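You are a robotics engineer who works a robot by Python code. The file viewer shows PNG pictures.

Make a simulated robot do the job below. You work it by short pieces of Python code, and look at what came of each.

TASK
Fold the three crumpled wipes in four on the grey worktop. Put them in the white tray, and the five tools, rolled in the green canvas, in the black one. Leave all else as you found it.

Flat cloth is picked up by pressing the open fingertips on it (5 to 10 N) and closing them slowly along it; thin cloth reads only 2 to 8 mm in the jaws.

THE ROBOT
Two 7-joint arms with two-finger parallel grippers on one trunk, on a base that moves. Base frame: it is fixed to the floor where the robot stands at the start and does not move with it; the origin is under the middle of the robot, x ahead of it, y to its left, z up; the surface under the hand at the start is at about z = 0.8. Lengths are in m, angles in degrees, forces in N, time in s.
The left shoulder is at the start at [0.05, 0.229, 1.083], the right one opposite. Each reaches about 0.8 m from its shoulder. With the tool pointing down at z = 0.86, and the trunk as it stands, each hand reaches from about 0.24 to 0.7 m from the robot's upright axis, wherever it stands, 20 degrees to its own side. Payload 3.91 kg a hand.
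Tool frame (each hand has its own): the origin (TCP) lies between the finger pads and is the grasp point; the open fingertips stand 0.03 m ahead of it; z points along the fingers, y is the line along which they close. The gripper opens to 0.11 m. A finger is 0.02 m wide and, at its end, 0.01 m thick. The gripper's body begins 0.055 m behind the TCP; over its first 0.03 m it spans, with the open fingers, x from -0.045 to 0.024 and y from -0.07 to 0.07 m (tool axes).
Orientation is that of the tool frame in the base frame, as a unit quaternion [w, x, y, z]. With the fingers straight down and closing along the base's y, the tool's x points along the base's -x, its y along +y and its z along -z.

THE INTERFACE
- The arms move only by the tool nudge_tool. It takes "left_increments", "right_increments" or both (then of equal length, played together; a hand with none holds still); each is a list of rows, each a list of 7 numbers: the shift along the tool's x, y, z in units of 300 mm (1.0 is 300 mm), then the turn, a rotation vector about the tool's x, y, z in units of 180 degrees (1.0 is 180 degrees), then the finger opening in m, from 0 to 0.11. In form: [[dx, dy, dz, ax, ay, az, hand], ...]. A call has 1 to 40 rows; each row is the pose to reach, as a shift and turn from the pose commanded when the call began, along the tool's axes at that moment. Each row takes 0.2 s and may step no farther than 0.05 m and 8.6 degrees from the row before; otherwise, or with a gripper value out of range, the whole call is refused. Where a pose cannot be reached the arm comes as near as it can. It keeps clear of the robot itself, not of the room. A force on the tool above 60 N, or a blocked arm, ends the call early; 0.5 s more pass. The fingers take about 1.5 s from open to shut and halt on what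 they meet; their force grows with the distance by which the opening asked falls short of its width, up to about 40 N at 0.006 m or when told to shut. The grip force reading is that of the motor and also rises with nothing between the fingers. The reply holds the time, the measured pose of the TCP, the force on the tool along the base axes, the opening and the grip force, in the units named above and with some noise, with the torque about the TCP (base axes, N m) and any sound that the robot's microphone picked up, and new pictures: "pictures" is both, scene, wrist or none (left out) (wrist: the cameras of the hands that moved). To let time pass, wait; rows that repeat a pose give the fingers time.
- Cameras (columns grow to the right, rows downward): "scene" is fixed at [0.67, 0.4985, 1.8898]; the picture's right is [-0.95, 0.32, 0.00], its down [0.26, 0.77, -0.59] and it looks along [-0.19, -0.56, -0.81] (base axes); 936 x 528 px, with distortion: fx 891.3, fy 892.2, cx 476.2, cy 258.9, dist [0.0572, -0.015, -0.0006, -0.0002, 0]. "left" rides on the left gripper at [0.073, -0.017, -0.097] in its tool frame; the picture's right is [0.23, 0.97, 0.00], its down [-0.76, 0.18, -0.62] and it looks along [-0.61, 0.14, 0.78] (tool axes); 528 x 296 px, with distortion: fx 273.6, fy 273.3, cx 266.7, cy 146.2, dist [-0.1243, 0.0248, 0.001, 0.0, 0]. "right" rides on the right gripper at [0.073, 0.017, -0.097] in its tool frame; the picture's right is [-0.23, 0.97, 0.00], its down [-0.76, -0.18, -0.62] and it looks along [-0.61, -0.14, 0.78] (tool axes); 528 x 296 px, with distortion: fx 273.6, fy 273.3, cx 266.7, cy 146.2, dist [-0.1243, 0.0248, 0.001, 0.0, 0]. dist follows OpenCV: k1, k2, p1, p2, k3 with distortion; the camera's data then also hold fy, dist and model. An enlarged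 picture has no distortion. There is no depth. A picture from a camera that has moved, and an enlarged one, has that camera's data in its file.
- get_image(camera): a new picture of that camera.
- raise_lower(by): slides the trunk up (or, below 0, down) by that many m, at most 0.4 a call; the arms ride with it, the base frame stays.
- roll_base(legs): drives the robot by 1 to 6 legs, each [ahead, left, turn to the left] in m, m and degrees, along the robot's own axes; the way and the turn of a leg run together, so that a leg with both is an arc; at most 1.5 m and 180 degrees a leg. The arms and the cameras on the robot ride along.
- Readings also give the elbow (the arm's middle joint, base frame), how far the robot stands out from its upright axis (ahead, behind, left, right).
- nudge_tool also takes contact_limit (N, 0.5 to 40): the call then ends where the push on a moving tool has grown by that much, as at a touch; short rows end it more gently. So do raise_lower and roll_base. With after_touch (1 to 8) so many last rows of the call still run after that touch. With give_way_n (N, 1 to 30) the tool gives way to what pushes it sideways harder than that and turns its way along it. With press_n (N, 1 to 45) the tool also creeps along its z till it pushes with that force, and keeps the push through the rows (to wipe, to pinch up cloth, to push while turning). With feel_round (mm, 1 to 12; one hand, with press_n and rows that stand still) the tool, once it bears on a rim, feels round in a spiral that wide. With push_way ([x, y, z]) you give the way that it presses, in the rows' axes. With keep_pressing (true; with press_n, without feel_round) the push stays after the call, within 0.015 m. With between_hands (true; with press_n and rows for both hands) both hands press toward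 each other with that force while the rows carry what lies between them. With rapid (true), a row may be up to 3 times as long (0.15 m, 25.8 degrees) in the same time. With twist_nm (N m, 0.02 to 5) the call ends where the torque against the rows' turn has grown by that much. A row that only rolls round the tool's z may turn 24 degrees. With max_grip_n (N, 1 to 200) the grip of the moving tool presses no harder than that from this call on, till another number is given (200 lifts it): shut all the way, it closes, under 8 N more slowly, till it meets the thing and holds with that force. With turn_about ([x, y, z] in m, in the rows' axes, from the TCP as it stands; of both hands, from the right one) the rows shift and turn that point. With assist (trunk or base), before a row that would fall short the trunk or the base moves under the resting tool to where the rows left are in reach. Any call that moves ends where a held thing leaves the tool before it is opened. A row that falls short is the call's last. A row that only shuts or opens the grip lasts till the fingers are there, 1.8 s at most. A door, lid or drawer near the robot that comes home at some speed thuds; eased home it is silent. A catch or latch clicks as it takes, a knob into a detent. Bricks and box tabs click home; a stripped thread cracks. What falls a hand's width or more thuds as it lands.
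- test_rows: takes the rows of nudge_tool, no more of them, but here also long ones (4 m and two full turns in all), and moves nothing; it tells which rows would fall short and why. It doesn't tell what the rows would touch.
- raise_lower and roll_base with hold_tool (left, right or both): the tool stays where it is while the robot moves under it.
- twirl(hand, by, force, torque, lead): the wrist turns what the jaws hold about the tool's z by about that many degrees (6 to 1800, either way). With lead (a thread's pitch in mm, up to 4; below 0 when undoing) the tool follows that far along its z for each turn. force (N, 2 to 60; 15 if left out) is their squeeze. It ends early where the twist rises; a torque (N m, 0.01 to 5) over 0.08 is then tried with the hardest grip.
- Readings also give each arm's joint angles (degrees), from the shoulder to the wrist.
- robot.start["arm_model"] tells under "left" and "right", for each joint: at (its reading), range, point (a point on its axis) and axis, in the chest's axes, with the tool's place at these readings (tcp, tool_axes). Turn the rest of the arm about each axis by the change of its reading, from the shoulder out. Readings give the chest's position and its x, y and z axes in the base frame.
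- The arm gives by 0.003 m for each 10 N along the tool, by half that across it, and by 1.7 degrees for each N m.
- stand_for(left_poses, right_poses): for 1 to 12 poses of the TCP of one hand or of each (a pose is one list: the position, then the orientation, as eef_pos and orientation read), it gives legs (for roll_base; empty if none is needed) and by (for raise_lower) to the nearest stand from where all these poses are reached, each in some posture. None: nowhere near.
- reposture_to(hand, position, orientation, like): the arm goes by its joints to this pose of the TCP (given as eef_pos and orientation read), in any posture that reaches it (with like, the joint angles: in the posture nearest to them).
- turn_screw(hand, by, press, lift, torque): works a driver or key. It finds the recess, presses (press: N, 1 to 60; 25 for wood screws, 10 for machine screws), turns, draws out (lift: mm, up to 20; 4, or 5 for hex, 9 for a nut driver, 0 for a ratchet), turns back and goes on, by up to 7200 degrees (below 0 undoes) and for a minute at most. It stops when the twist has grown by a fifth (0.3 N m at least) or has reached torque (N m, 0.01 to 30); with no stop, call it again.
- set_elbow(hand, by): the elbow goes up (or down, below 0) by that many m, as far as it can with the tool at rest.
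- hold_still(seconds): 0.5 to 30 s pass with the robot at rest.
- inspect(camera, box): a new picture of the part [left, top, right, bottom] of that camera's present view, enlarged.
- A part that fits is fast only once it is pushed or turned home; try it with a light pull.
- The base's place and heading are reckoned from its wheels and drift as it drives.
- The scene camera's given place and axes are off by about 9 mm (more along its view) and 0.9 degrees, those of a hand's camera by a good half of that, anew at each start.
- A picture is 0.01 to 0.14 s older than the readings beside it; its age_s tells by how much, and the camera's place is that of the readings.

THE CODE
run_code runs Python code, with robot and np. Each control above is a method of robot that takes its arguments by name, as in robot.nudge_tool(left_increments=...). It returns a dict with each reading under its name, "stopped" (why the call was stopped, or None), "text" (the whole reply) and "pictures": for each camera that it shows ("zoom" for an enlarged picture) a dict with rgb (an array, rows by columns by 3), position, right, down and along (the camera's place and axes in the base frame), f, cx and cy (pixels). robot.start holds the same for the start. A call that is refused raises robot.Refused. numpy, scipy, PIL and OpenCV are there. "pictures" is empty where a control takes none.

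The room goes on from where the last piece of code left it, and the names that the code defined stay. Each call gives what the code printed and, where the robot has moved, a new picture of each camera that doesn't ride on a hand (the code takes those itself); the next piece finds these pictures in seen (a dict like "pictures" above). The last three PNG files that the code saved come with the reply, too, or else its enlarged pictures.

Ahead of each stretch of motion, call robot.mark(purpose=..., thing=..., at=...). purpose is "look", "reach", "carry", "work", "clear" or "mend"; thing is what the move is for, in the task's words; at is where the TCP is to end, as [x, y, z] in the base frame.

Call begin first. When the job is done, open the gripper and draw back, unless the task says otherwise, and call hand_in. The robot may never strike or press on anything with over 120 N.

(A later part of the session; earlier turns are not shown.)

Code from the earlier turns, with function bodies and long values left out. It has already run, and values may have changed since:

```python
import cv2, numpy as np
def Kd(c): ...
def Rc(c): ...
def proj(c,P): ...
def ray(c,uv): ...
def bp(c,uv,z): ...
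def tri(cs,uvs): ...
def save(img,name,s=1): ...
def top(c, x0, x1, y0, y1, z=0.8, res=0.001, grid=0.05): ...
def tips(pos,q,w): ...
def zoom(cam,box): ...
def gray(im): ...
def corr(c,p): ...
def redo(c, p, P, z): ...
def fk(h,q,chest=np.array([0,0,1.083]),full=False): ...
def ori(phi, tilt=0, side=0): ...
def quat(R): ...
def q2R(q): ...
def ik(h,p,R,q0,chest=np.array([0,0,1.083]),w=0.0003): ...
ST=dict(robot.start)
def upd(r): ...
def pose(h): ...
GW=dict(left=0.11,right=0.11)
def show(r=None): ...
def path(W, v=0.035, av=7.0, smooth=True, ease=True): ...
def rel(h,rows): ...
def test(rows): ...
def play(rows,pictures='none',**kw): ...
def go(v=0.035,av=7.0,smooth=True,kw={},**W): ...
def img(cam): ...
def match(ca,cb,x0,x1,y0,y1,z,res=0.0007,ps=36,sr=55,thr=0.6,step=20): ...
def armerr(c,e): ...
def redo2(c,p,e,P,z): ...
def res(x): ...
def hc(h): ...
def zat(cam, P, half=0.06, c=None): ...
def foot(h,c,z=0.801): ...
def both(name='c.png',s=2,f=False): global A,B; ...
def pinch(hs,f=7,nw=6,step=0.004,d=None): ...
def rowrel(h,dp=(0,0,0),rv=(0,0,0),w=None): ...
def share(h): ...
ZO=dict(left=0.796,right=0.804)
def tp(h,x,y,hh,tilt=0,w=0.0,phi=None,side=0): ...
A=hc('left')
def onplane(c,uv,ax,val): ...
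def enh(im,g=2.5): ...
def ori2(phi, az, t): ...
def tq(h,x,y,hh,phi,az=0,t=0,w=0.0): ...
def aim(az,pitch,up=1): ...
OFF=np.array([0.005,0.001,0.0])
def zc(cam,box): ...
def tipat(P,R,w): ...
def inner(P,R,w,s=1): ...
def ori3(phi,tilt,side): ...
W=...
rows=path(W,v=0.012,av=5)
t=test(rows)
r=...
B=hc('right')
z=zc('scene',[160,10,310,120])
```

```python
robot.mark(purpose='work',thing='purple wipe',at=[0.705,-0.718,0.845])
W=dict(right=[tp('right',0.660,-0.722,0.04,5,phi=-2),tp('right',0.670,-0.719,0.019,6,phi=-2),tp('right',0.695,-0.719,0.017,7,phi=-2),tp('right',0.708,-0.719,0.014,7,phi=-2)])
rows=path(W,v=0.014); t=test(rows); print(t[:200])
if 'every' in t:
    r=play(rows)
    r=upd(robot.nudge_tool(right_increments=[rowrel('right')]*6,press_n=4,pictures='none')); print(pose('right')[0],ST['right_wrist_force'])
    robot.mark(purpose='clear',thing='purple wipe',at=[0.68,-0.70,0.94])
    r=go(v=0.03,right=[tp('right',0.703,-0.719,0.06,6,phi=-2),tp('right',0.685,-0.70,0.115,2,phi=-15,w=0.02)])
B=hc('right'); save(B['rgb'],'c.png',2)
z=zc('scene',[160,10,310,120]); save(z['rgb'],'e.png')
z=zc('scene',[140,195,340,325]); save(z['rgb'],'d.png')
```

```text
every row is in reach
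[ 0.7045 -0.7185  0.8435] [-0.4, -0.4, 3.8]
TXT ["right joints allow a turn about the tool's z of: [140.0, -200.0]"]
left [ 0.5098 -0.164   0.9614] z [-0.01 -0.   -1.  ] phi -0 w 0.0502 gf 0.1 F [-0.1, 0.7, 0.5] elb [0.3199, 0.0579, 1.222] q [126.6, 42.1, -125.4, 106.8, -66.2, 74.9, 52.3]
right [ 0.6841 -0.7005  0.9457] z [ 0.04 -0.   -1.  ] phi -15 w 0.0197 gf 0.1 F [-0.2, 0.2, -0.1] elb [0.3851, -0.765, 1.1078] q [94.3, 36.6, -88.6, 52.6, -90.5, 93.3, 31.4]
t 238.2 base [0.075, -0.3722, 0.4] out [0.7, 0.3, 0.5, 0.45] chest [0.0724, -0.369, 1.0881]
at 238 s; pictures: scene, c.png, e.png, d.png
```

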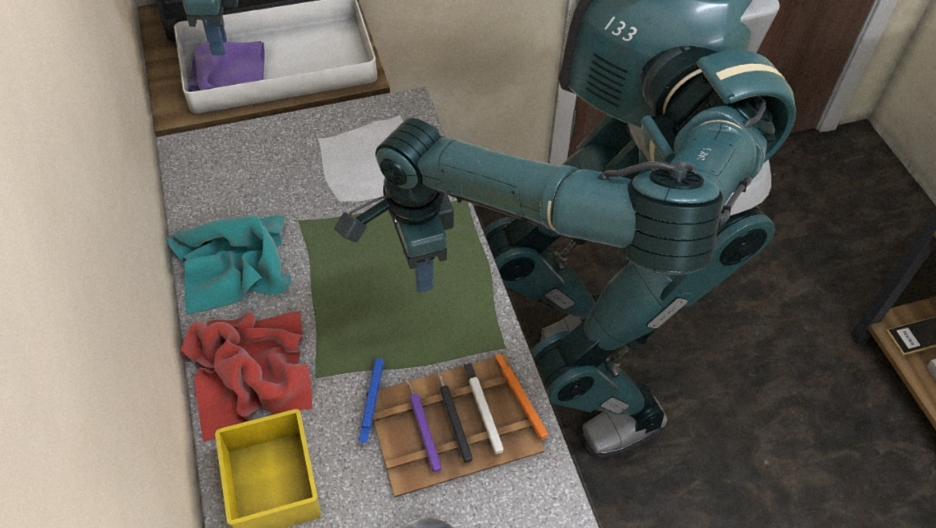

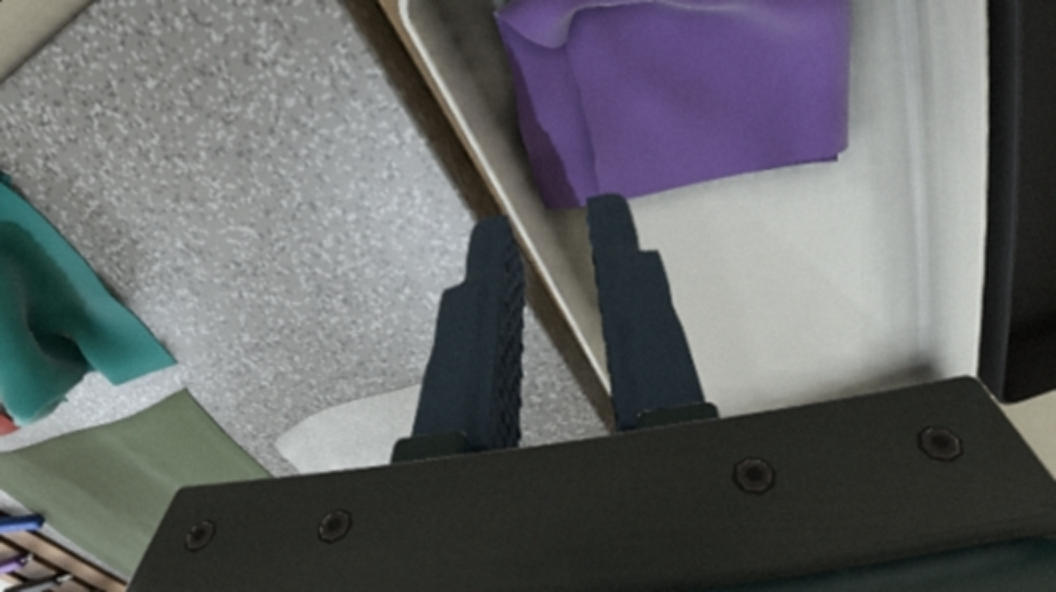

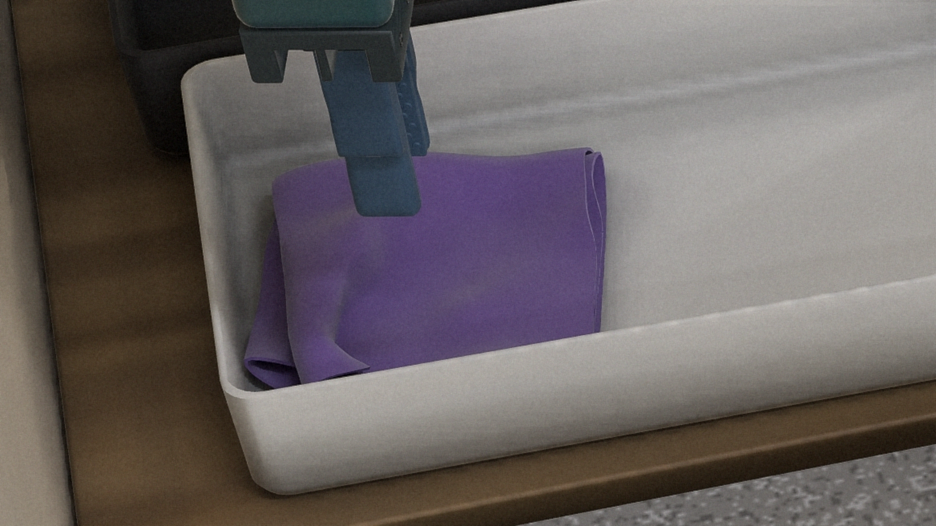

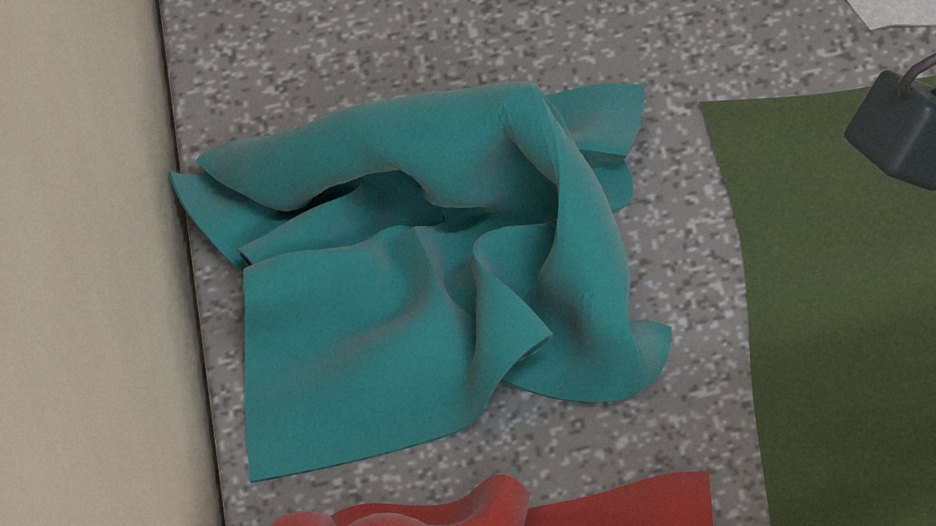

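```python
import inspect as _i
print(GW, ZO, OFF)
print({k:(v if k!='text' and k!='pictures' else '...') for k,v in ST.items()} if isinstance(ST,dict) else ST)
c=hc('scene'); save('s.png',c['rgb']) if False else None
from PIL import Image
Image.fromarray(c['rgb']).save('s.png')
z=zc('scene',[130,180,370,400]); Image.fromarray(z['rgb']).save('z.png')
l=hc('left'); Image.fromarray(l['rgb']).resize((1056,592),Image.LANCZOS).save('l.png')
```

```text
{'left': 0.05, 'right': 0.02} {'left': 0.796, 'right': 0.804} [0.005 0.001 0.   ]
{'stopped': None, 'text': '...', 't': 238.2, 'left_eef_pos': [0.5098, -0.164, 0.9614], 'left_orientation': [0.002, 1.0, -0.004, -0.003], 'left_wrist_force': [-0.1, 0.7, 0.5], 'left_ft_torque': [-0.12, -0.02, 0.01], 'left_grip_width': 0.0502, 'left_grasp_force': 0.1, 'left_joint angles': [126.6, 42.1, -125.4, 106.8, -66.2, 74.9, 52.3], 'left_elbow': [0.3199, 0.0579, 1.222], 'right_eef_pos': [0.6841, -0.7005, 0.9457], 'right_orientation': [0.0, 0.991, -0.13, 0.018], 'right_wrist_force': [-0.2, 0.2, -0.1], 'right_ft_torque': [-0.04, -0.02, 0.0], 'right_grip_width': 0.0197, 'right_grasp_force': 0.1, 'right_joint angles': [94.3, 36.6, -88.6, 52.6, -90.5, 93.3, 31.4], 'right_elbow': [0.3851, -0.765, 1.1078], 'trunk travel left (down, up)': [-0.306, 0.197], 'robot x, y, heading': [0.075, -0.3722, 0.4], 'stands out': [0.7, 0.3, 0.5, 0.45], 'chest position': [0.0724, -0.369, 1.0881], 'chest axes': [[1.0, 0.0068, 0.0], [-0.0068, 1.0, 0.0001], [0.0, -0.0001, 1.0]], 'pictures': '...', 'arm_model': {'left': {'at': [112.16, 25.17, -93.95, 100.69, -69.12, 92.01, -105.04], 'range': [[-66.0, 170.0], [-23.0, 147.0], [-147.0, 147.0], [2.0, 144.0], [-164.0, 164.0], [-115.0, 115.0], [-172.0, 172.0]], 'point': [[0.05, 0.1646, 0.0], [0.05, 0.229, 0.0], [0.128, 0.2685, 0.0317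], [0.3182, 0.3428, 0.1077], [0.3608, 0.255, 0.1178], [0.4131, 0.0579, 0.1242], [0.4129, 0.0581, 0.0692]], 'axis': [[0.0, -1.0, 0.0], [-0.3771, 0.0, 0.9262], [-0.8382, -0.4252, -0.3413], [0.3491, 0.0623, -0.935], [-0.2561, 0.9661, -0.0313], [0.9666, 0.2561, -0.0032], [0.004, -0.0029, 1.0]], 'slides': [False, False, False, False, False, False, False], 'tcp': [0.4123, 0.0585, -0.0658], 'tool_axes': [[-1.0, 0.0035, 0.004], [0.0036, 1.0, 0.0028], [-0.004, 0.0029, -1.0]]}, 'right': {'at': [-22.19, 122.59, 27.06, 116.43, -62.29, 78.03, -142.33], 'range': [[-66.0, 170.0], [-23.0, 147.0], [-147.0, 147.0], [2.0, 144.0], [-164.0, 164.0], [-115.0, 115.0], [-172.0, 172.0]], 'point': [[0.05, -0.1646, 0.0], [0.05, -0.229, 0.0], [0.0689, -0.3074, 0.0464], [0.1324, -0.4853, 0.155], [0.2194, -0.4411, 0.1444], [0.378, -0.3199, 0.1025], [0.3781, -0.3198, 0.0475]], 'axis': [[0.0, -1.0, 0.0], [-0.9259, 0.0, 0.3777], [0.2034, -0.8425, 0.4987], [-0.1378, 0.4797, 0.8665], [0.7775, 0.5944, -0.2054], [-0.6073, 0.7944, 0.0002], [0.0016, 0.0015, -1.0]], 'slides': [False, False, False, False, False, False, False], 'tcp': [0.3783, -0.3196, -0.0875], 'tool_axes': [[-1.0, 0.0048, -0.0016], [0.0048, 1.0, 0.0015], [0.0016, 0.0015, -1.0]]}}, "left joints allow a turn about the tool's z of": [230.0, -130.0], "right joints allow a turn about the tool's z of": [140.0, -200.0], 'left_mean force': [-0.42, 0.36, 0.3], 'right_mean force': [-0.16, -0.09, 1.66], 'right hand out of reach, approached as far as the arm can': 'row 6 (row 6: joint 2 at its end (1 is at the shoulder); short by 0.008 m and 0.0 degrees)', 'stopped in row 11 (right hand)': 'the held thing left the tool; the commanded pose is now the measured one'}
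at 238 s; pictures: s.png, z.png, l.png
```

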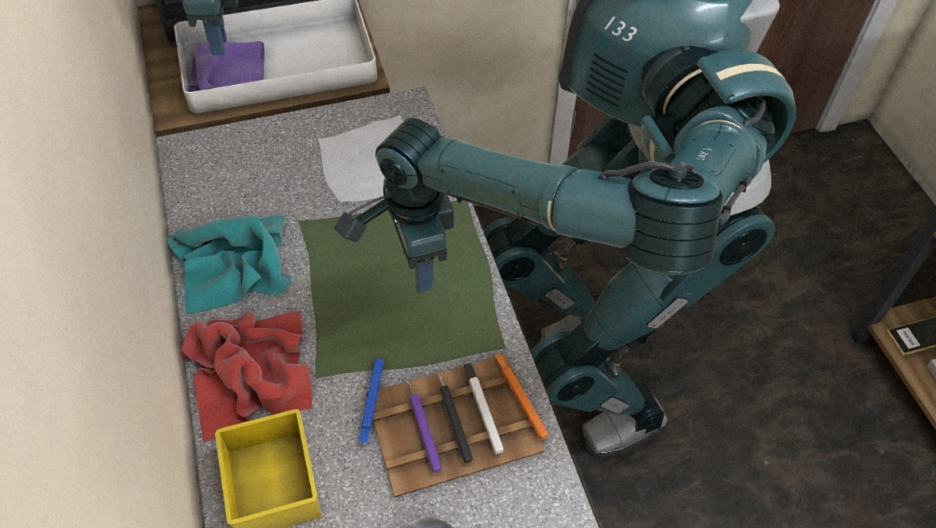

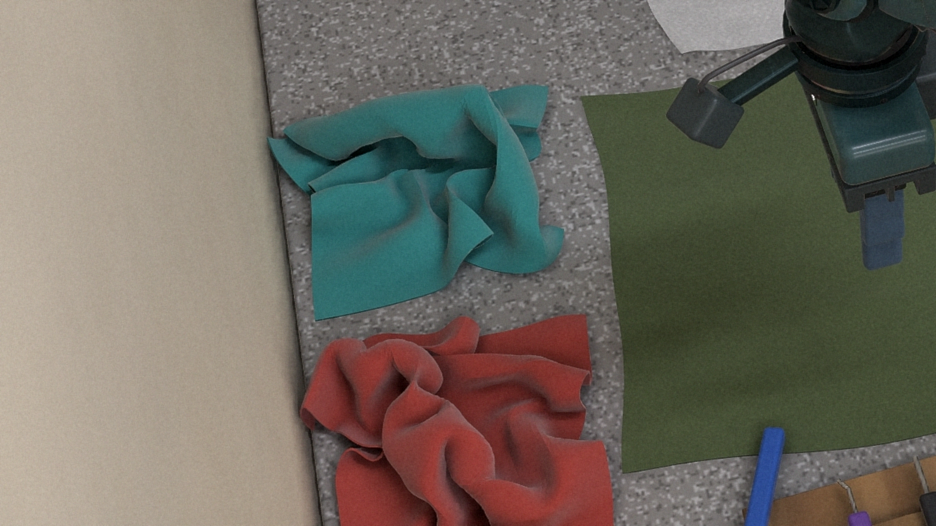

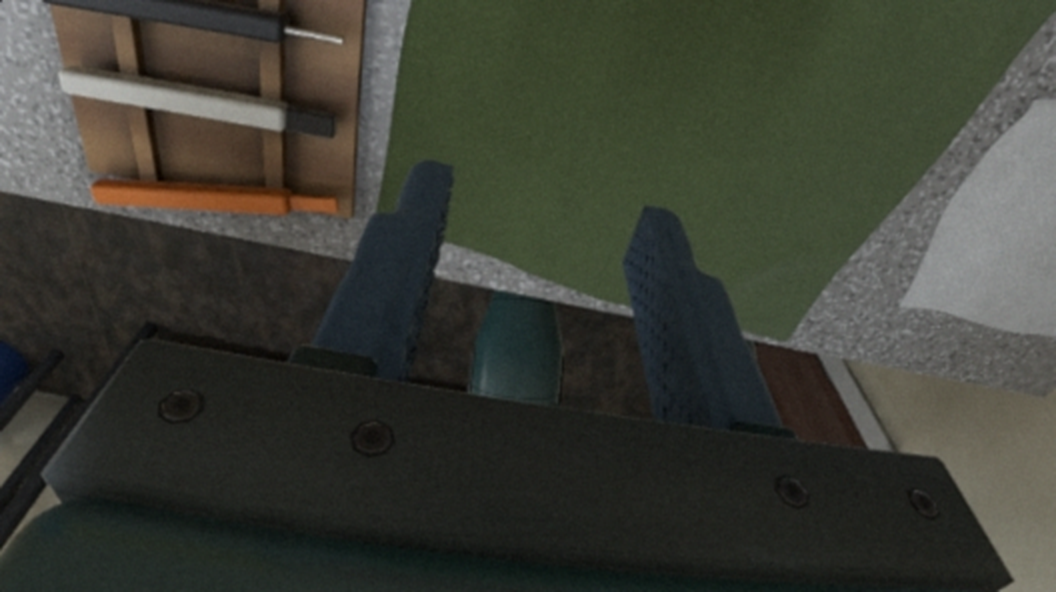

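```python
z=zc('scene',[215,200,315,310]); save(z['rgb'],'z.png')
z2=zc('scene',[150,195,310,325]); 
t=top(z2,0.62,0.85,-0.46,-0.24,0.805,0.0003,0.02); save(t,'t.png')
```

```text
at 238 s; pictures: z.png, t.png
```

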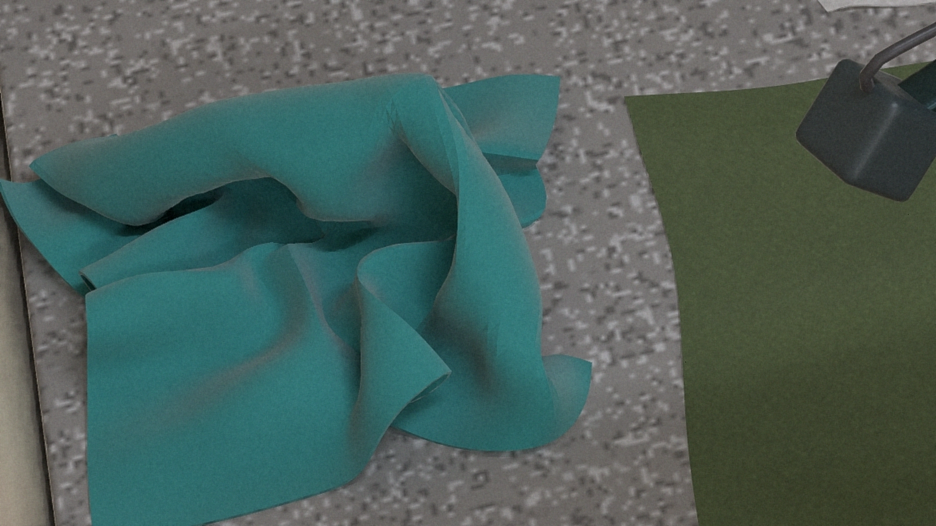

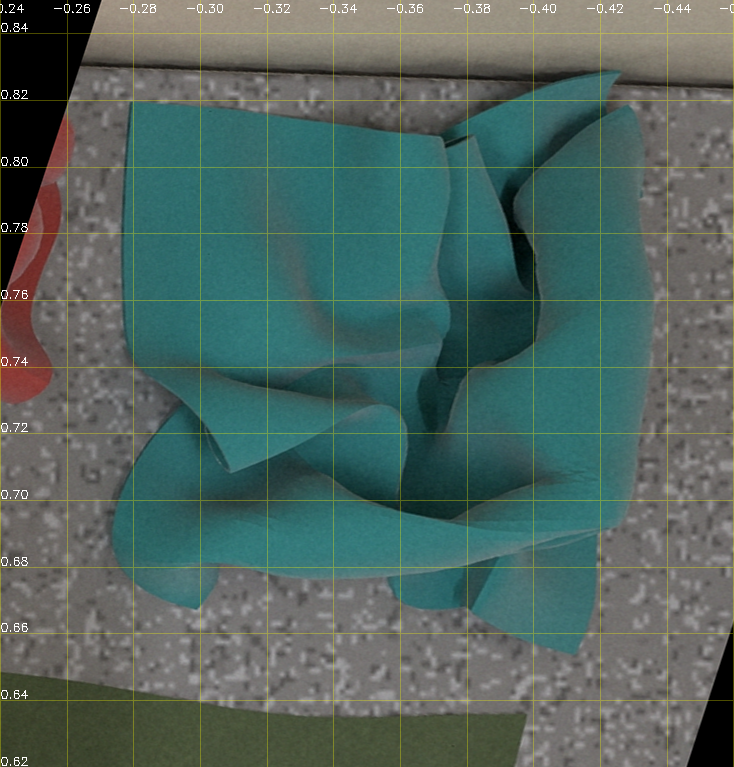

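```python
W=dict(left=[tp('left',0.60,-0.20,0.115,w=0.045,phi=50),tp('left',0.668,-0.265,0.075,w=0.04,phi=90,side=-5)],
       right=[tp('right',0.68,-0.57,0.105,w=0.035,phi=-55),tp('right',0.68,-0.435,0.07,w=0.048,phi=-90,side=5)])
rows=path(W,v=0.04,av=8)
print(test(rows))
robot.mark(purpose='reach',thing='teal wipe',at=[float(a) for a in W['left'][-1][0]])
r=play(rows); show(r)
both('c.png',2,True)
za=zat('left',[0.68,-0.30,0.81],0.05,A); zb=zat('right',[0.68,-0.40,0.81],0.05,B)
save(za['rgb'],'za.png'); save(zb['rgb'],'zb.png')
```

```text
every row is in reach
TXT ["left joints allow a turn about the tool's z of: [300.0, -50.0]", "right joints allow a turn about the tool's z of: [40.0, -300.0]"]
left [ 0.668  -0.2624  0.9   ] z [-0.   -0.09 -1.  ] phi 90 w 0.0403 gf 0.2 F [-0.5, 0.6, -0.1] elb [0.4201, -0.0923, 1.158] q [105.3, 11.6, -123.7, 55.8, -55.0, 72.2, 123.7]
right [ 0.6797 -0.4375  0.9047] z [-0.    0.09 -1.  ] phi -90 w 0.0476 gf 0.0 F [-0.1, 0.0, 0.0] elb [0.4329, -0.626, 1.0848] q [89.4, 9.3, -86.8, 47.5, -88.5, 88.9, 128.6]
t 241.3 base [0.075, -0.3722, 0.4] out [0.66, 0.3, 0.35, 0.32] chest [0.0724, -0.3689, 1.0873]
at 241 s; pictures: scene, c.png, za.png, zb.png
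```

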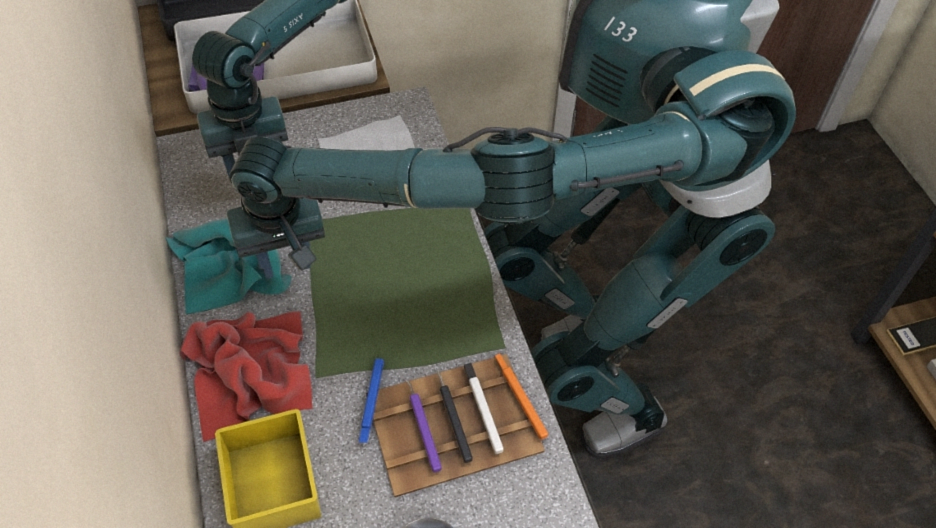

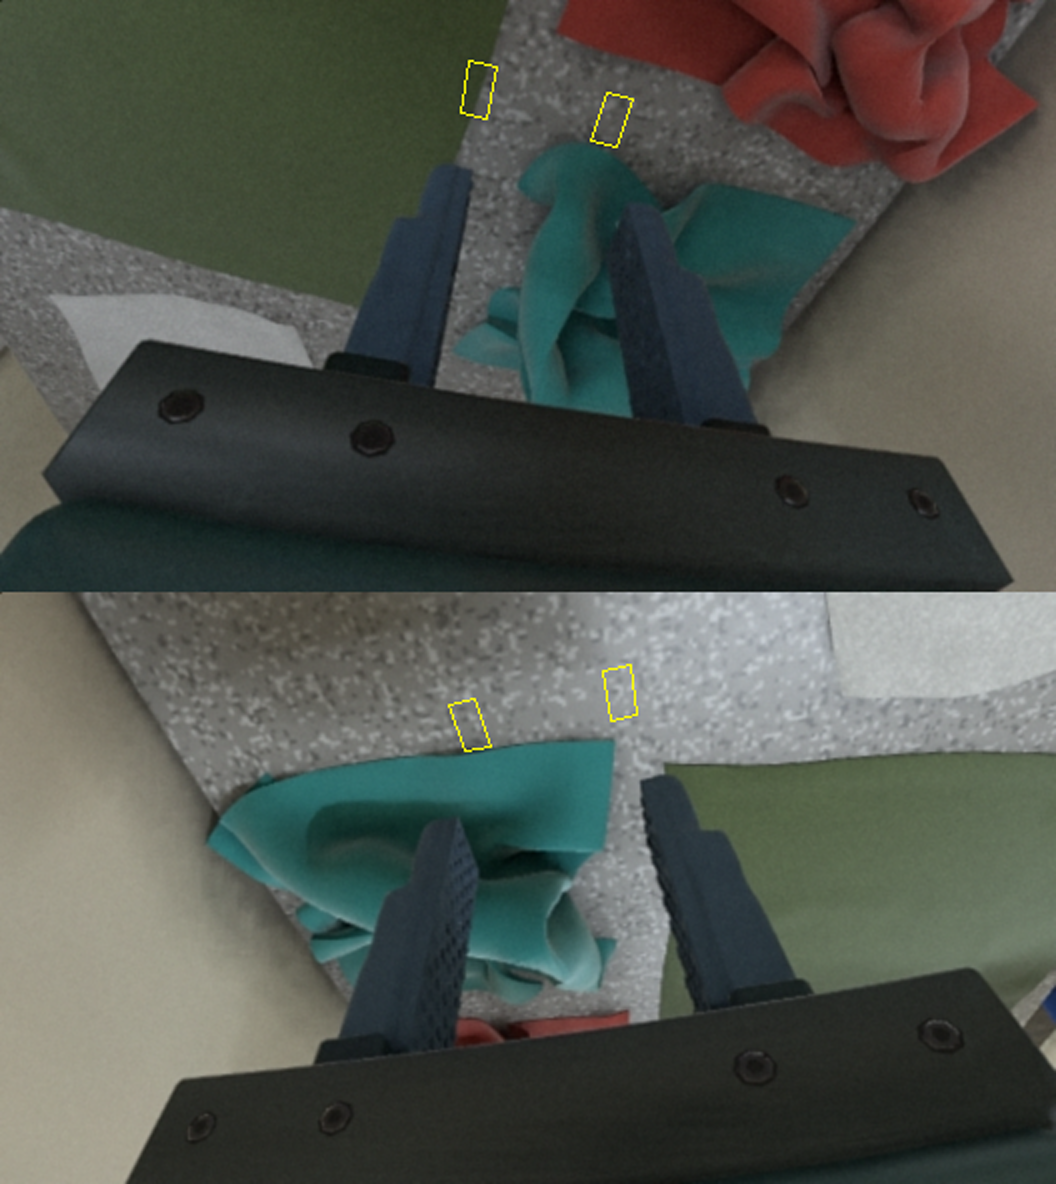

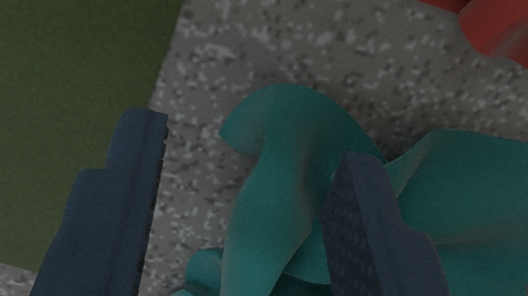

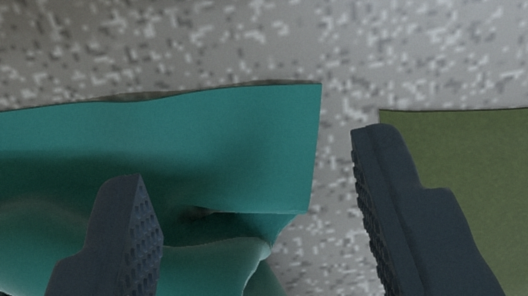

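```python
print('left corner', tri([z,za],[(591,363),(220,133)]))
print('left corner L+R', tri([za,B],[(220,133),(615/2,(940-592)/2)]))
print('right corner', tri([z,zb],[(559,76),(321,85)]))
print(bp(zb,(321,85),0.801), bp(zb,(307,210),0.801), bp(zb,(170,96),0.801),bp(zb,(0,112),0.801))
za2=zat('left',[0.685,-0.29,0.81],0.028,A); save(enh(za2['rgb'],1.8),'za.png',2)
zb2=zat('right',[0.68,-0.31,0.81],0.05,B); save(zb2['rgb'],'zb.png',2)
save(top(zb,0.63,0.75,-0.45,-0.35,0.801,0.0002,0.01),'t.png')
```

```text
left corner (array([ 0.6666, -0.3107,  0.7877]), [array([2.6, 1.5]), array([1.3, 2.1])])
left corner L+R (array([ 0.6675, -0.3003,  0.8027]), [array([7.7, 1.6]), array([ 2.6, -0.6])])
right corner (array([ 0.6547, -0.4156,  0.8012]), [array([-2.9,  0.9]), array([ 2.8, -0.6])])
[[ 0.6556 -0.4155  0.801 ]] [[ 0.6678 -0.3628  0.801 ]] [[ 0.7061 -0.4235  0.801 ]] [[ 0.7645 -0.4314  0.801 ]]
at 241 s; pictures: za.png, zb.png, t.png
```

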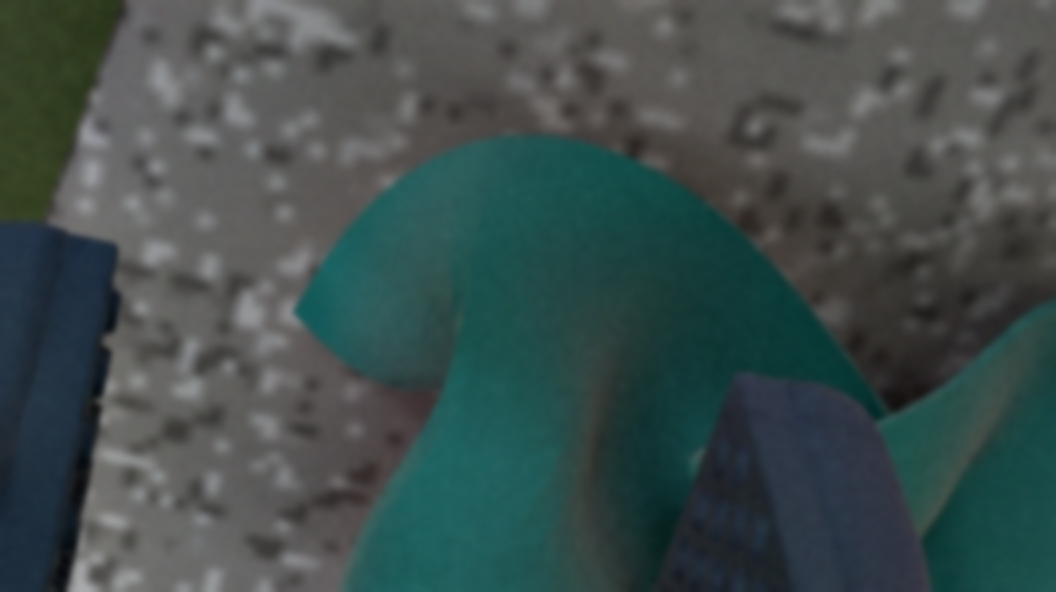

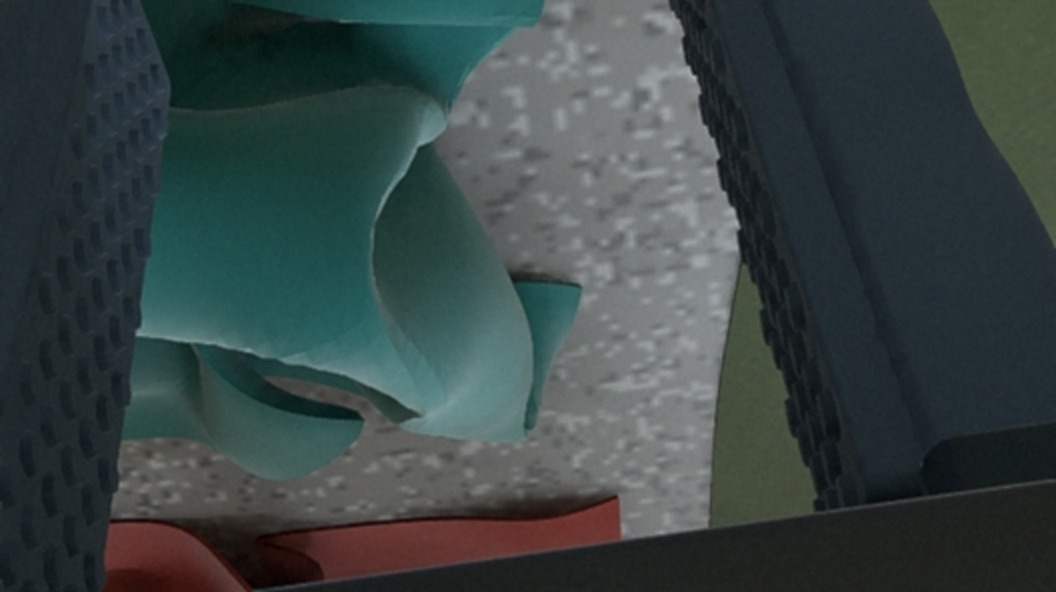

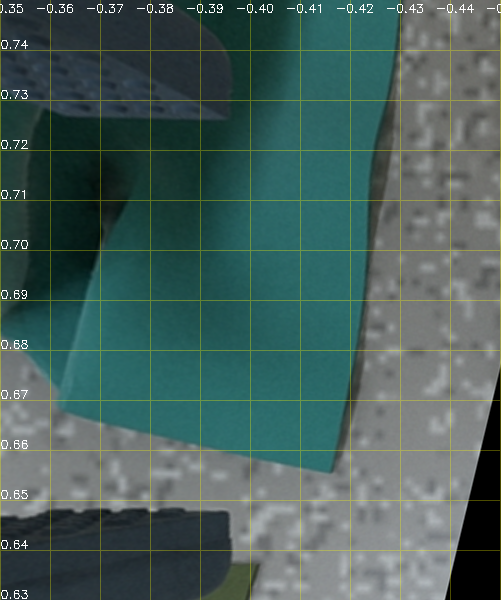

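```python
def curve3(c1,p1,c2,p2,n=60):
    p2=np.array(p2,float); s=np.linspace(0,len(p2)-1,n); q=np.stack([np.interp(s,range(len(p2)),p2[:,k]) for k in (0,1)],1)
    for a in p1:
        best=min(((sum(np.linalg.norm(e) for e in r[1]),r[0],b) for b in q for r in [tri([c1,c2],[a,b])]),key=lambda t:t[0])
        print(a,np.round(best[1],4),round(best[0],2),np.round(best[2]))
curve3(za2,np.array([(296,311),(360,220),(450,155),(540,135),(640,165),(740,240)])/2,zb2,np.array([(581,287),(545,370),(537,428),(525,440),(470,437),(400,425),(350,400)])/2)
print(bp(za2,(296/2,311/2),0.802),bp(zb2,(581/2,287/2),0.802),bp(za2,(885/2,412/2),0.802),bp(za2,(440/2,387/2),0.802), bp(zb2,(513/2,283/2),0.802))
print(A['position'],B['position'])
```

```text
[148.  155.5] [ 0.6668 -0.3005  0.8028] 19.34 [290. 144.]
[180. 110.] [ 0.6692 -0.2926  0.7963] 1.43 [290. 144.]
[225.   77.5] [ 0.6755 -0.2821  0.7989] 2.06 [280. 169.]
[270.   67.5] [ 0.6817 -0.2726  0.8095] 0.32 [269. 209.]
[320.   82.5] [ 0.6906 -0.272   0.8121] 1.87 [247. 219.]
[370. 120.] [ 0.702  -0.2773  0.8119] 1.9 [215. 215.]
[[ 0.6644 -0.301   0.802 ]] [[ 0.6693 -0.2993  0.802 ]] [[ 0.7266 -0.2985  0.802 ]] [[ 0.6808 -0.3065  0.802 ]] [[ 0.6811 -0.3033  0.802 ]]
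[ 0.6497 -0.1802  0.9905] [ 0.6666 -0.5245  0.9935]
at 241 s; pictures: none, as the robot has not moved
```

```python
def pinch2(hs,w0,f=9,step=0.0045,still=6,shift=None,wend=0.0):
    n=int(np.ceil((w0-wend)/step)); a={}
    for h in hs:
        d=np.array(shift[h]) if shift else np.array([-0.0003*n,0,0])
        rows=[rowrel(h,w=w0)]*still+[rowrel(h,dp=d*(i+1)/n,w=max(wend,w0-step*(i+1))) for i in range(n)]
        rows+= [rows[-1]]*2
        a[h+'_increments']=rows
    r=upd(robot.nudge_tool(pictures='none',press_n=f,**a))
    for h in hs: GW[h]=wend
    show(r); return r
W=dict(right=[tp('right',0.685,-0.418,0.03,w=0.048,phi=-97),tp('right',0.686,-0.411,0.007,w=0.048,phi=-99)])
robot.mark(purpose='reach',thing='teal wipe',at=[float(a) for a in W['right'][-1][0]])
go(v=0.025,**W)
B=hc('right'); save(foot('right',B),'c.png',2)
```

```text
TXT ["right joints allow a turn about the tool's z of: [30.0, -300.0]"]
left [ 0.6681 -0.2619  0.9004] z [-0.   -0.09 -1.  ] phi 90 w 0.0403 gf 0.1 F [-0.3, 0.8, 0.6] elb [0.419, -0.091, 1.158] q [105.5, 11.7, -123.8, 56.0, -55.0, 72.0, 124.2]
right [ 0.686  -0.411   0.8409] z [ 0.  0. -1.] phi -99 w 0.0476 gf 0.1 F [-0.2, 0.2, 0.0] elb [0.432, -0.5721, 1.0579] q [84.6, -0.7, -90.9, 34.9, -92.5, 84.8, 135.2]
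t 242.6 base [0.075, -0.3722, 0.4] out [0.67, 0.3, 0.35, 0.3] chest [0.0725, -0.3688, 1.0873]
at 243 s; pictures: scene, c.png
```

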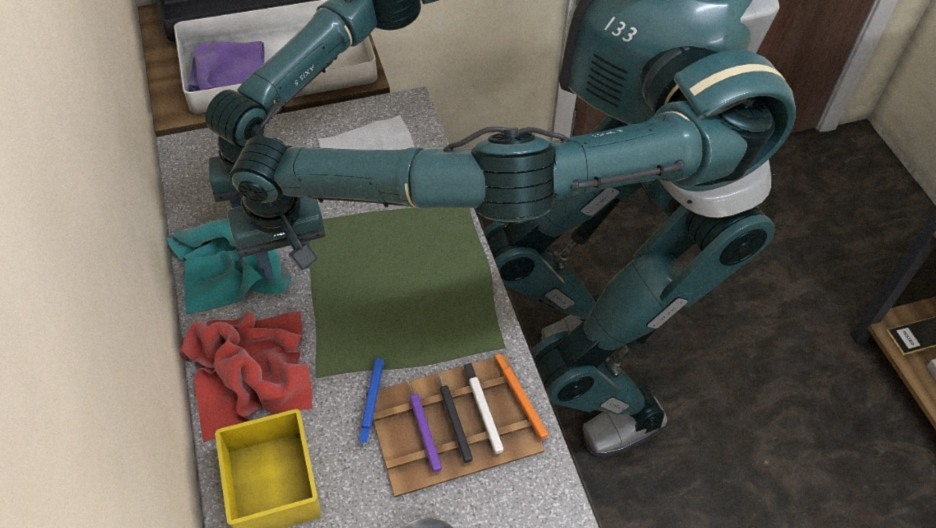

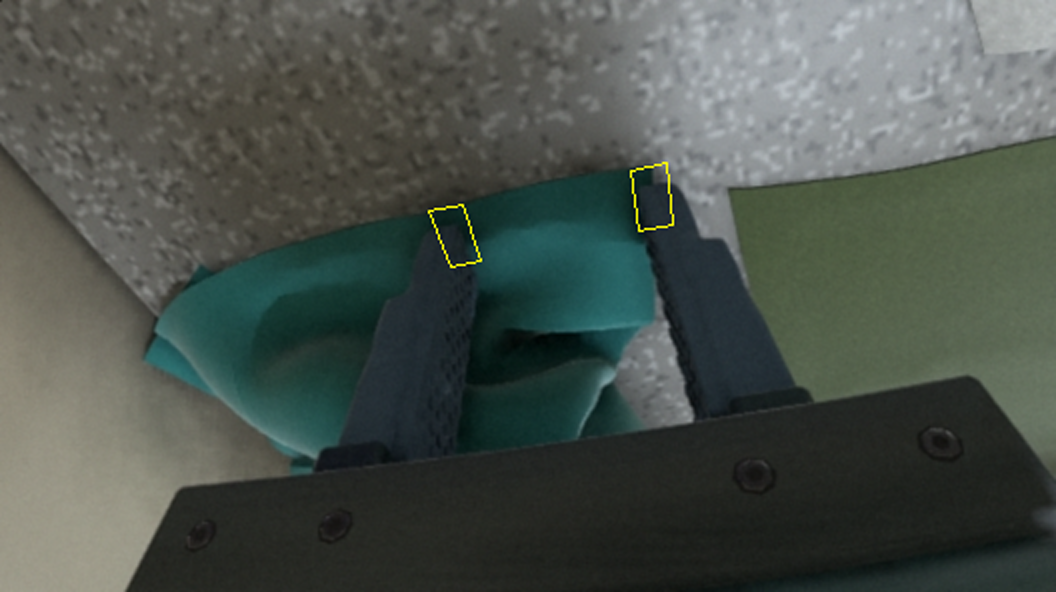

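```python
robot.mark(purpose='reach',thing='teal wipe',at=[0.683,-0.411,0.833])
r=pinch2(['right'],0.048)
both('c.png',2)
```

```text
TXT ["right joints allow a turn about the tool's z of: [30.0, -300.0]"]
left [ 0.6675 -0.2621  0.901 ] z [ 0.   -0.09 -1.  ] phi 90 w 0.0403 gf 0.1 F [0.0, 0.5, 0.8] elb [0.419, -0.091, 1.158] q [105.5, 11.7, -123.8, 56.0, -55.0, 72.0, 124.2]
right [ 0.6837 -0.4107  0.8361] z [ 0.01  0.   -1.  ] phi -99 w 0.0026 gf 17.4 F [1.5, -0.8, 8.8] elb [0.4321, -0.5751, 1.0548] q [84.1, -0.2, -91.2, 36.4, -92.9, 84.1, 136.2]
t 251.9 base [0.075, -0.3722, 0.4] out [0.67, 0.3, 0.35, 0.3] chest [0.0719, -0.3689, 1.0873]
at 252 s; pictures: scene, c.png
```

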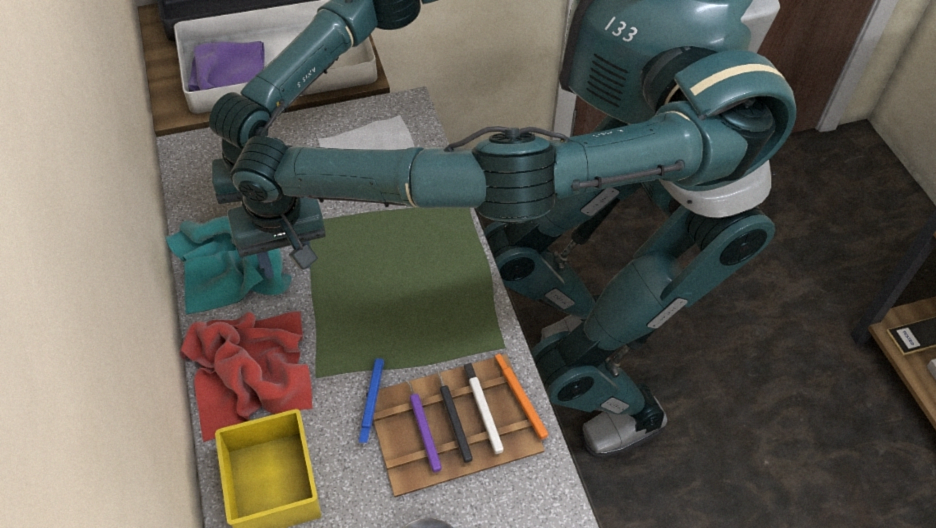

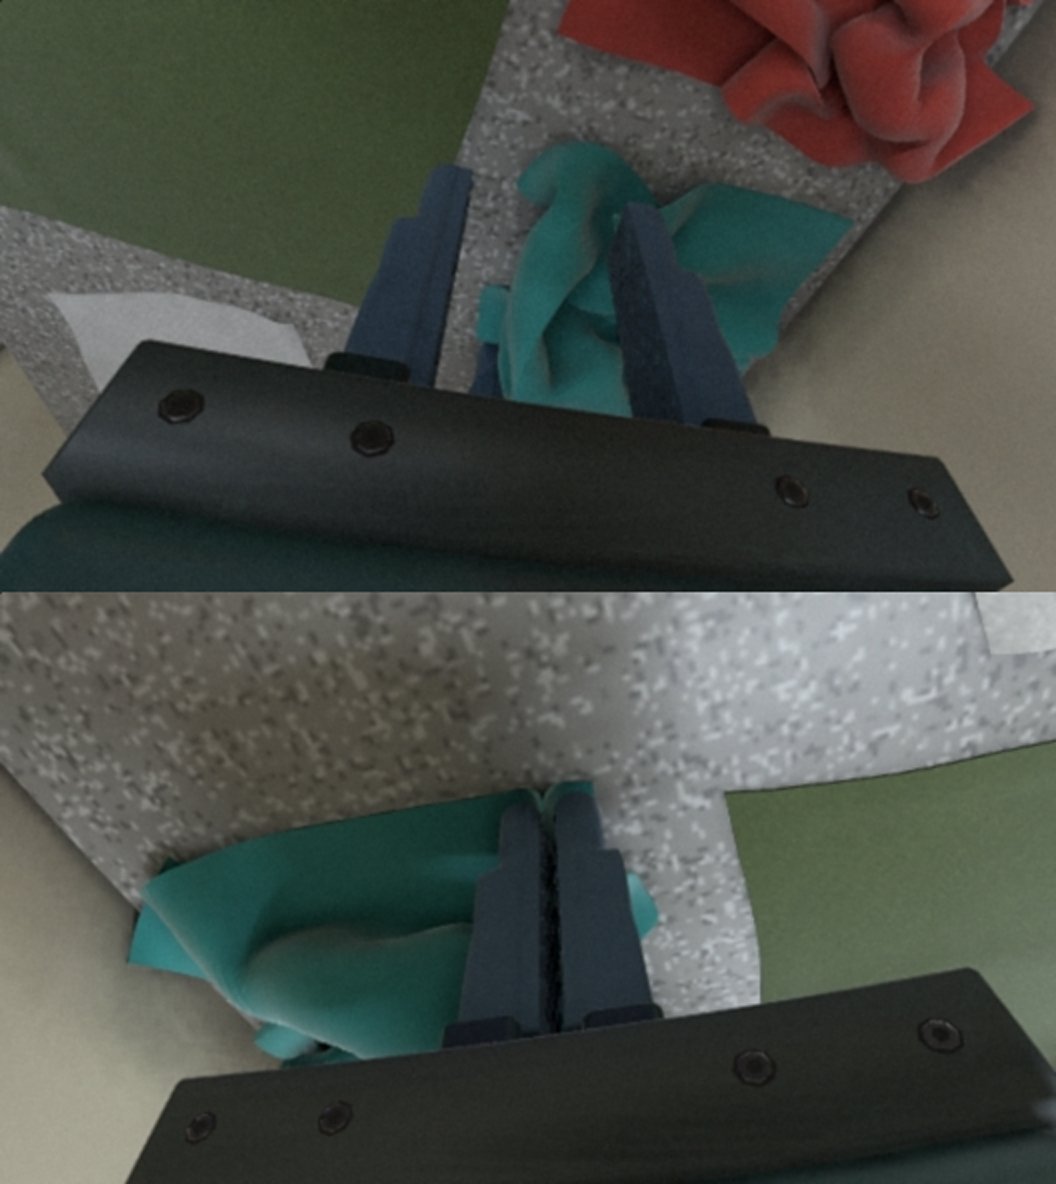

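```python
ZO['right']=0.805
W=dict(right=[tp('right',0.680,-0.425,0.06,phi=-97),tp('right',0.66,-0.48,0.20,tilt=8,phi=-93),tp('right',0.64,-0.535,0.33,tilt=18,phi=-90)],
       left=[tipat((0.66,-0.27,0.885),aim(-90,78,-1),0.04),tipat((0.635,-0.29,0.91),aim(-85,55,-1),0.04),tipat((0.615,-0.345,0.925),aim(-80,32,-1),0.04)])
rows=path(W,v=0.03,av=7)
t=test(rows);print(t)
if 'every' in t:
    robot.mark(purpose='work',thing='teal wipe',at=[float(a) for a in W['right'][-1][0]])
    r=play(rows); show(r)
    both('c.png',2)
    zs=zc('scene',[170,60,370,260]); save(zs['rgb'],'z.png')
```

```text
every row is in reach
TXT ["left joints allow a turn about the tool's z of: [310.0, -100.0]", "right joints allow a turn about the tool's z of: [30.0, -300.0]"]
left [ 0.6113 -0.3197  0.9402] z [ 0.15 -0.84 -0.53] phi 100 w 0.0403 gf 0.0 F [0.4, 0.3, 0.0] elb [0.3709, 0.0439, 1.0959] q [93.0, 39.6, -102.7, 88.3, -38.0, 36.5, 118.4]
right [ 0.6314 -0.5351  1.1582] z [ 0.3  -0.   -0.95] phi -90 w 0.0026 gf 17.6 F [0.2, 0.1, -0.3] elb [0.3829, -0.7241, 1.2051] q [113.8, 27.9, -80.6, 71.3, -89.0, 103.6, 134.0]
t 255.2 base [0.075, -0.3722, 0.4] out [0.6, 0.3, 0.48, 0.42] chest [0.0726, -0.369, 1.0873]
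at 258 s; pictures: scene, c.png, z.png
```

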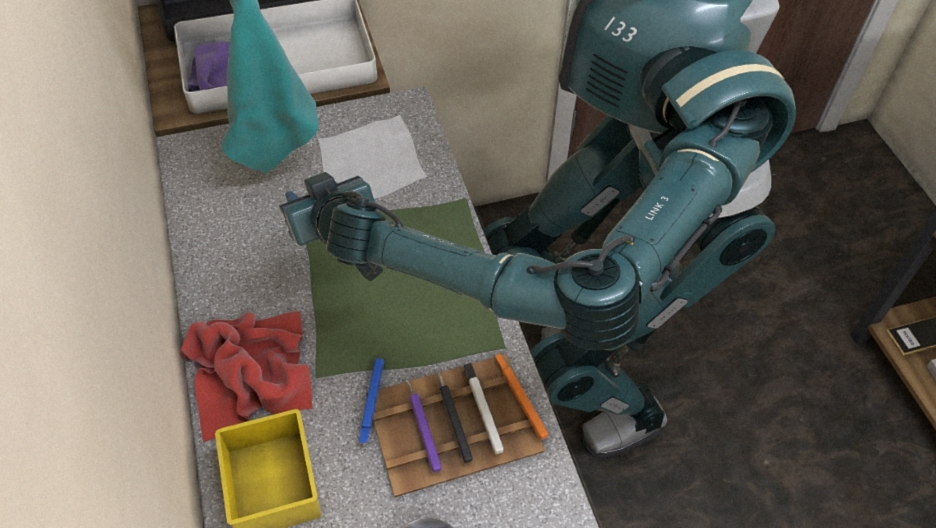

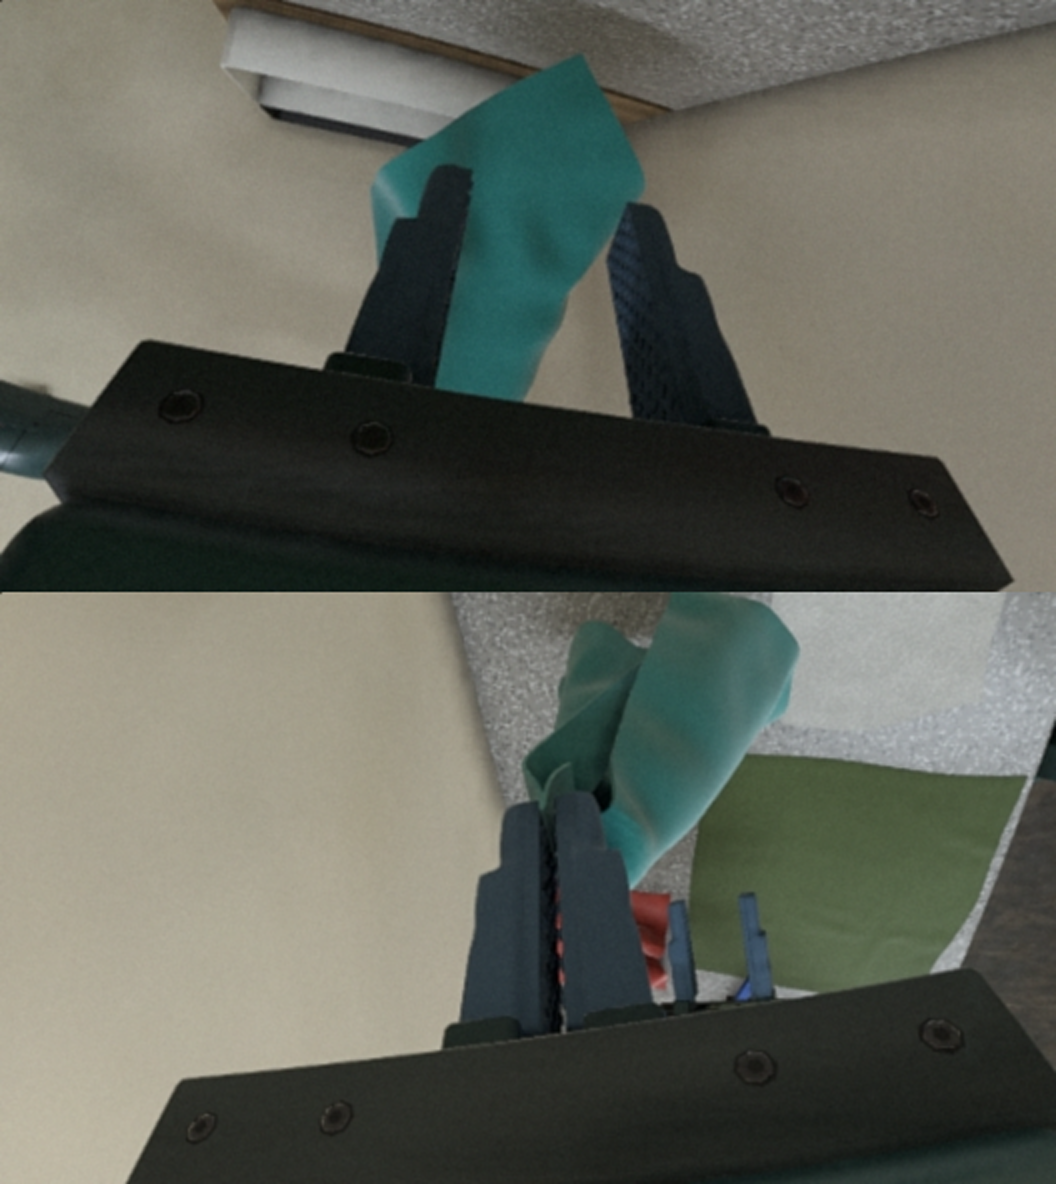

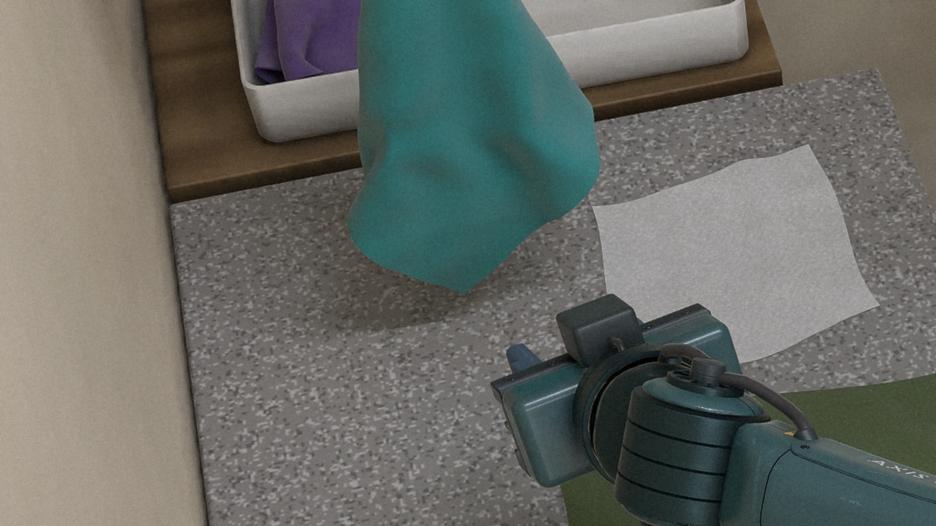

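```python
def ray(c,uv):
    p=bp(c,uv,c['position'][2]-0.1)[0] if True else None
    d=p-c['position']; return d/np.linalg.norm(d)
T=np.array(ST['right_eef_pos'])+0.03*pose('right')[1][:,2]; print('tip',T)
for nm,uv,L in [('corner?',(340,-8),0.225),('edge',(333,0),0.21),('edge2',(320,35),0.15),('edge3',(307,80),0.09),('leftedge',(380,5),0.235),('bulge',(400,30),0.245),('far',(300,15),0.2)]:
    d=ray(B,uv); s=np.linspace(0.15,0.6,900); P=B['position']+s[:,None]*d; i=np.argmin(abs(np.linalg.norm(P-T,axis=1)-L)); print(nm,np.round(P[i],3))
print(tri([A,zs],[(582/2,55/2),(463,292)]))
print(tri([A,zs],[(372/2,185/2),(598,165)]))
zb=zc('right',[240,0,430,110]); save(zb['rgb'],'zb.png',2)
zs=zc('scene',[170,0,370,190]); save(zs['rgb'],'z.png')
```

```text
tip [ 0.6405 -0.5352  1.1296]
Traceback (most recent call last):
  File "code2", line 23, in bp
    v=ray(c,uv); p=np.array(c['position']); t=(z-p[2])/v[:,2]
  File "code94", line 2, in ray
    p=bp(c,uv,c['position'][2]-0.1)[0] if True else None
      ~~^^^^^^^^^^^^^^^^^^^^^^^^^^^
  File "code2", line 23, in bp
    v=ray(c,uv); p=np.array(c['position']); t=(z-p[2])/v[:,2]
  File "code94", line 2, in ray
    p=bp(c,uv,c['position'][2]-0.1)[0] if True else None
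      ~~^^^^^^^^^^^^^^^^^^^^^^^^^^^
RecursionError: maximum recursion depth exceeded
at 258 s; pictures: none, as the robot has not moved
```

```python
def ray(c,uv):
    K,d=Kd(c); n=cv2.undistortPointsIter(np.array(uv,float).reshape(-1,1,2),K,d,None,None,(3,50,1e-9)).reshape(-1,2)
    v=np.c_[n,np.ones(len(n))]@Rc(c); return v/np.linalg.norm(v,axis=1,keepdims=True)
def tipof(h): return np.array(ST[h+'_eef_pos'])+0.03*pose(h)[1][:,2]
def atdist(c,uv,T,L):
    d=ray(c,uv)[0]; s=np.linspace(0.15,0.6,900); P=c['position']+s[:,None]*d; return P[np.argmin(abs(np.linalg.norm(P-T,axis=1)-L))]
T=tipof('right')
for nm,uv,L in [('corner?',(340,-8),0.225),('edge',(333,0),0.21),('edge2',(320,35),0.15),('edge3',(307,80),0.09),('leftedge',(380,5),0.235),('bulge',(400,30),0.245),('far',(300,15),0.2)]:
    print(nm,np.round(atdist(B,uv,T,L),3))
print(tri([A,zs],[(582/2,55/2),(463,292)]))
print(tri([A,zs],[(372/2,185/2),(598,165)]))
zb=zc('right',[240,0,430,110]); save(zb['rgb'],'zb.png',2)
zs=zc('scene',[170,0,370,190]); save(zs['rgb'],'z.png')
```

```text
corner? [ 0.627 -0.554  0.906]
edge [ 0.633 -0.549  0.92 ]
edge2 [ 0.641 -0.531  0.98 ]
edge3 [ 0.644 -0.514  1.042]
leftedge [ 0.584 -0.534  0.902]
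bulge [ 0.562 -0.503  0.9  ]
far [ 0.669 -0.541  0.932]
(array([ 0.6606, -0.4824,  0.8327]), [array([-1.8,  0.5]), array([-2.2,  2.5])])
(array([ 0.5697, -0.4719,  0.9211]), [array([0.2, 0. ]), array([ 0.3, -0.1])])
at 259 s; pictures: zb.png, z.png
```

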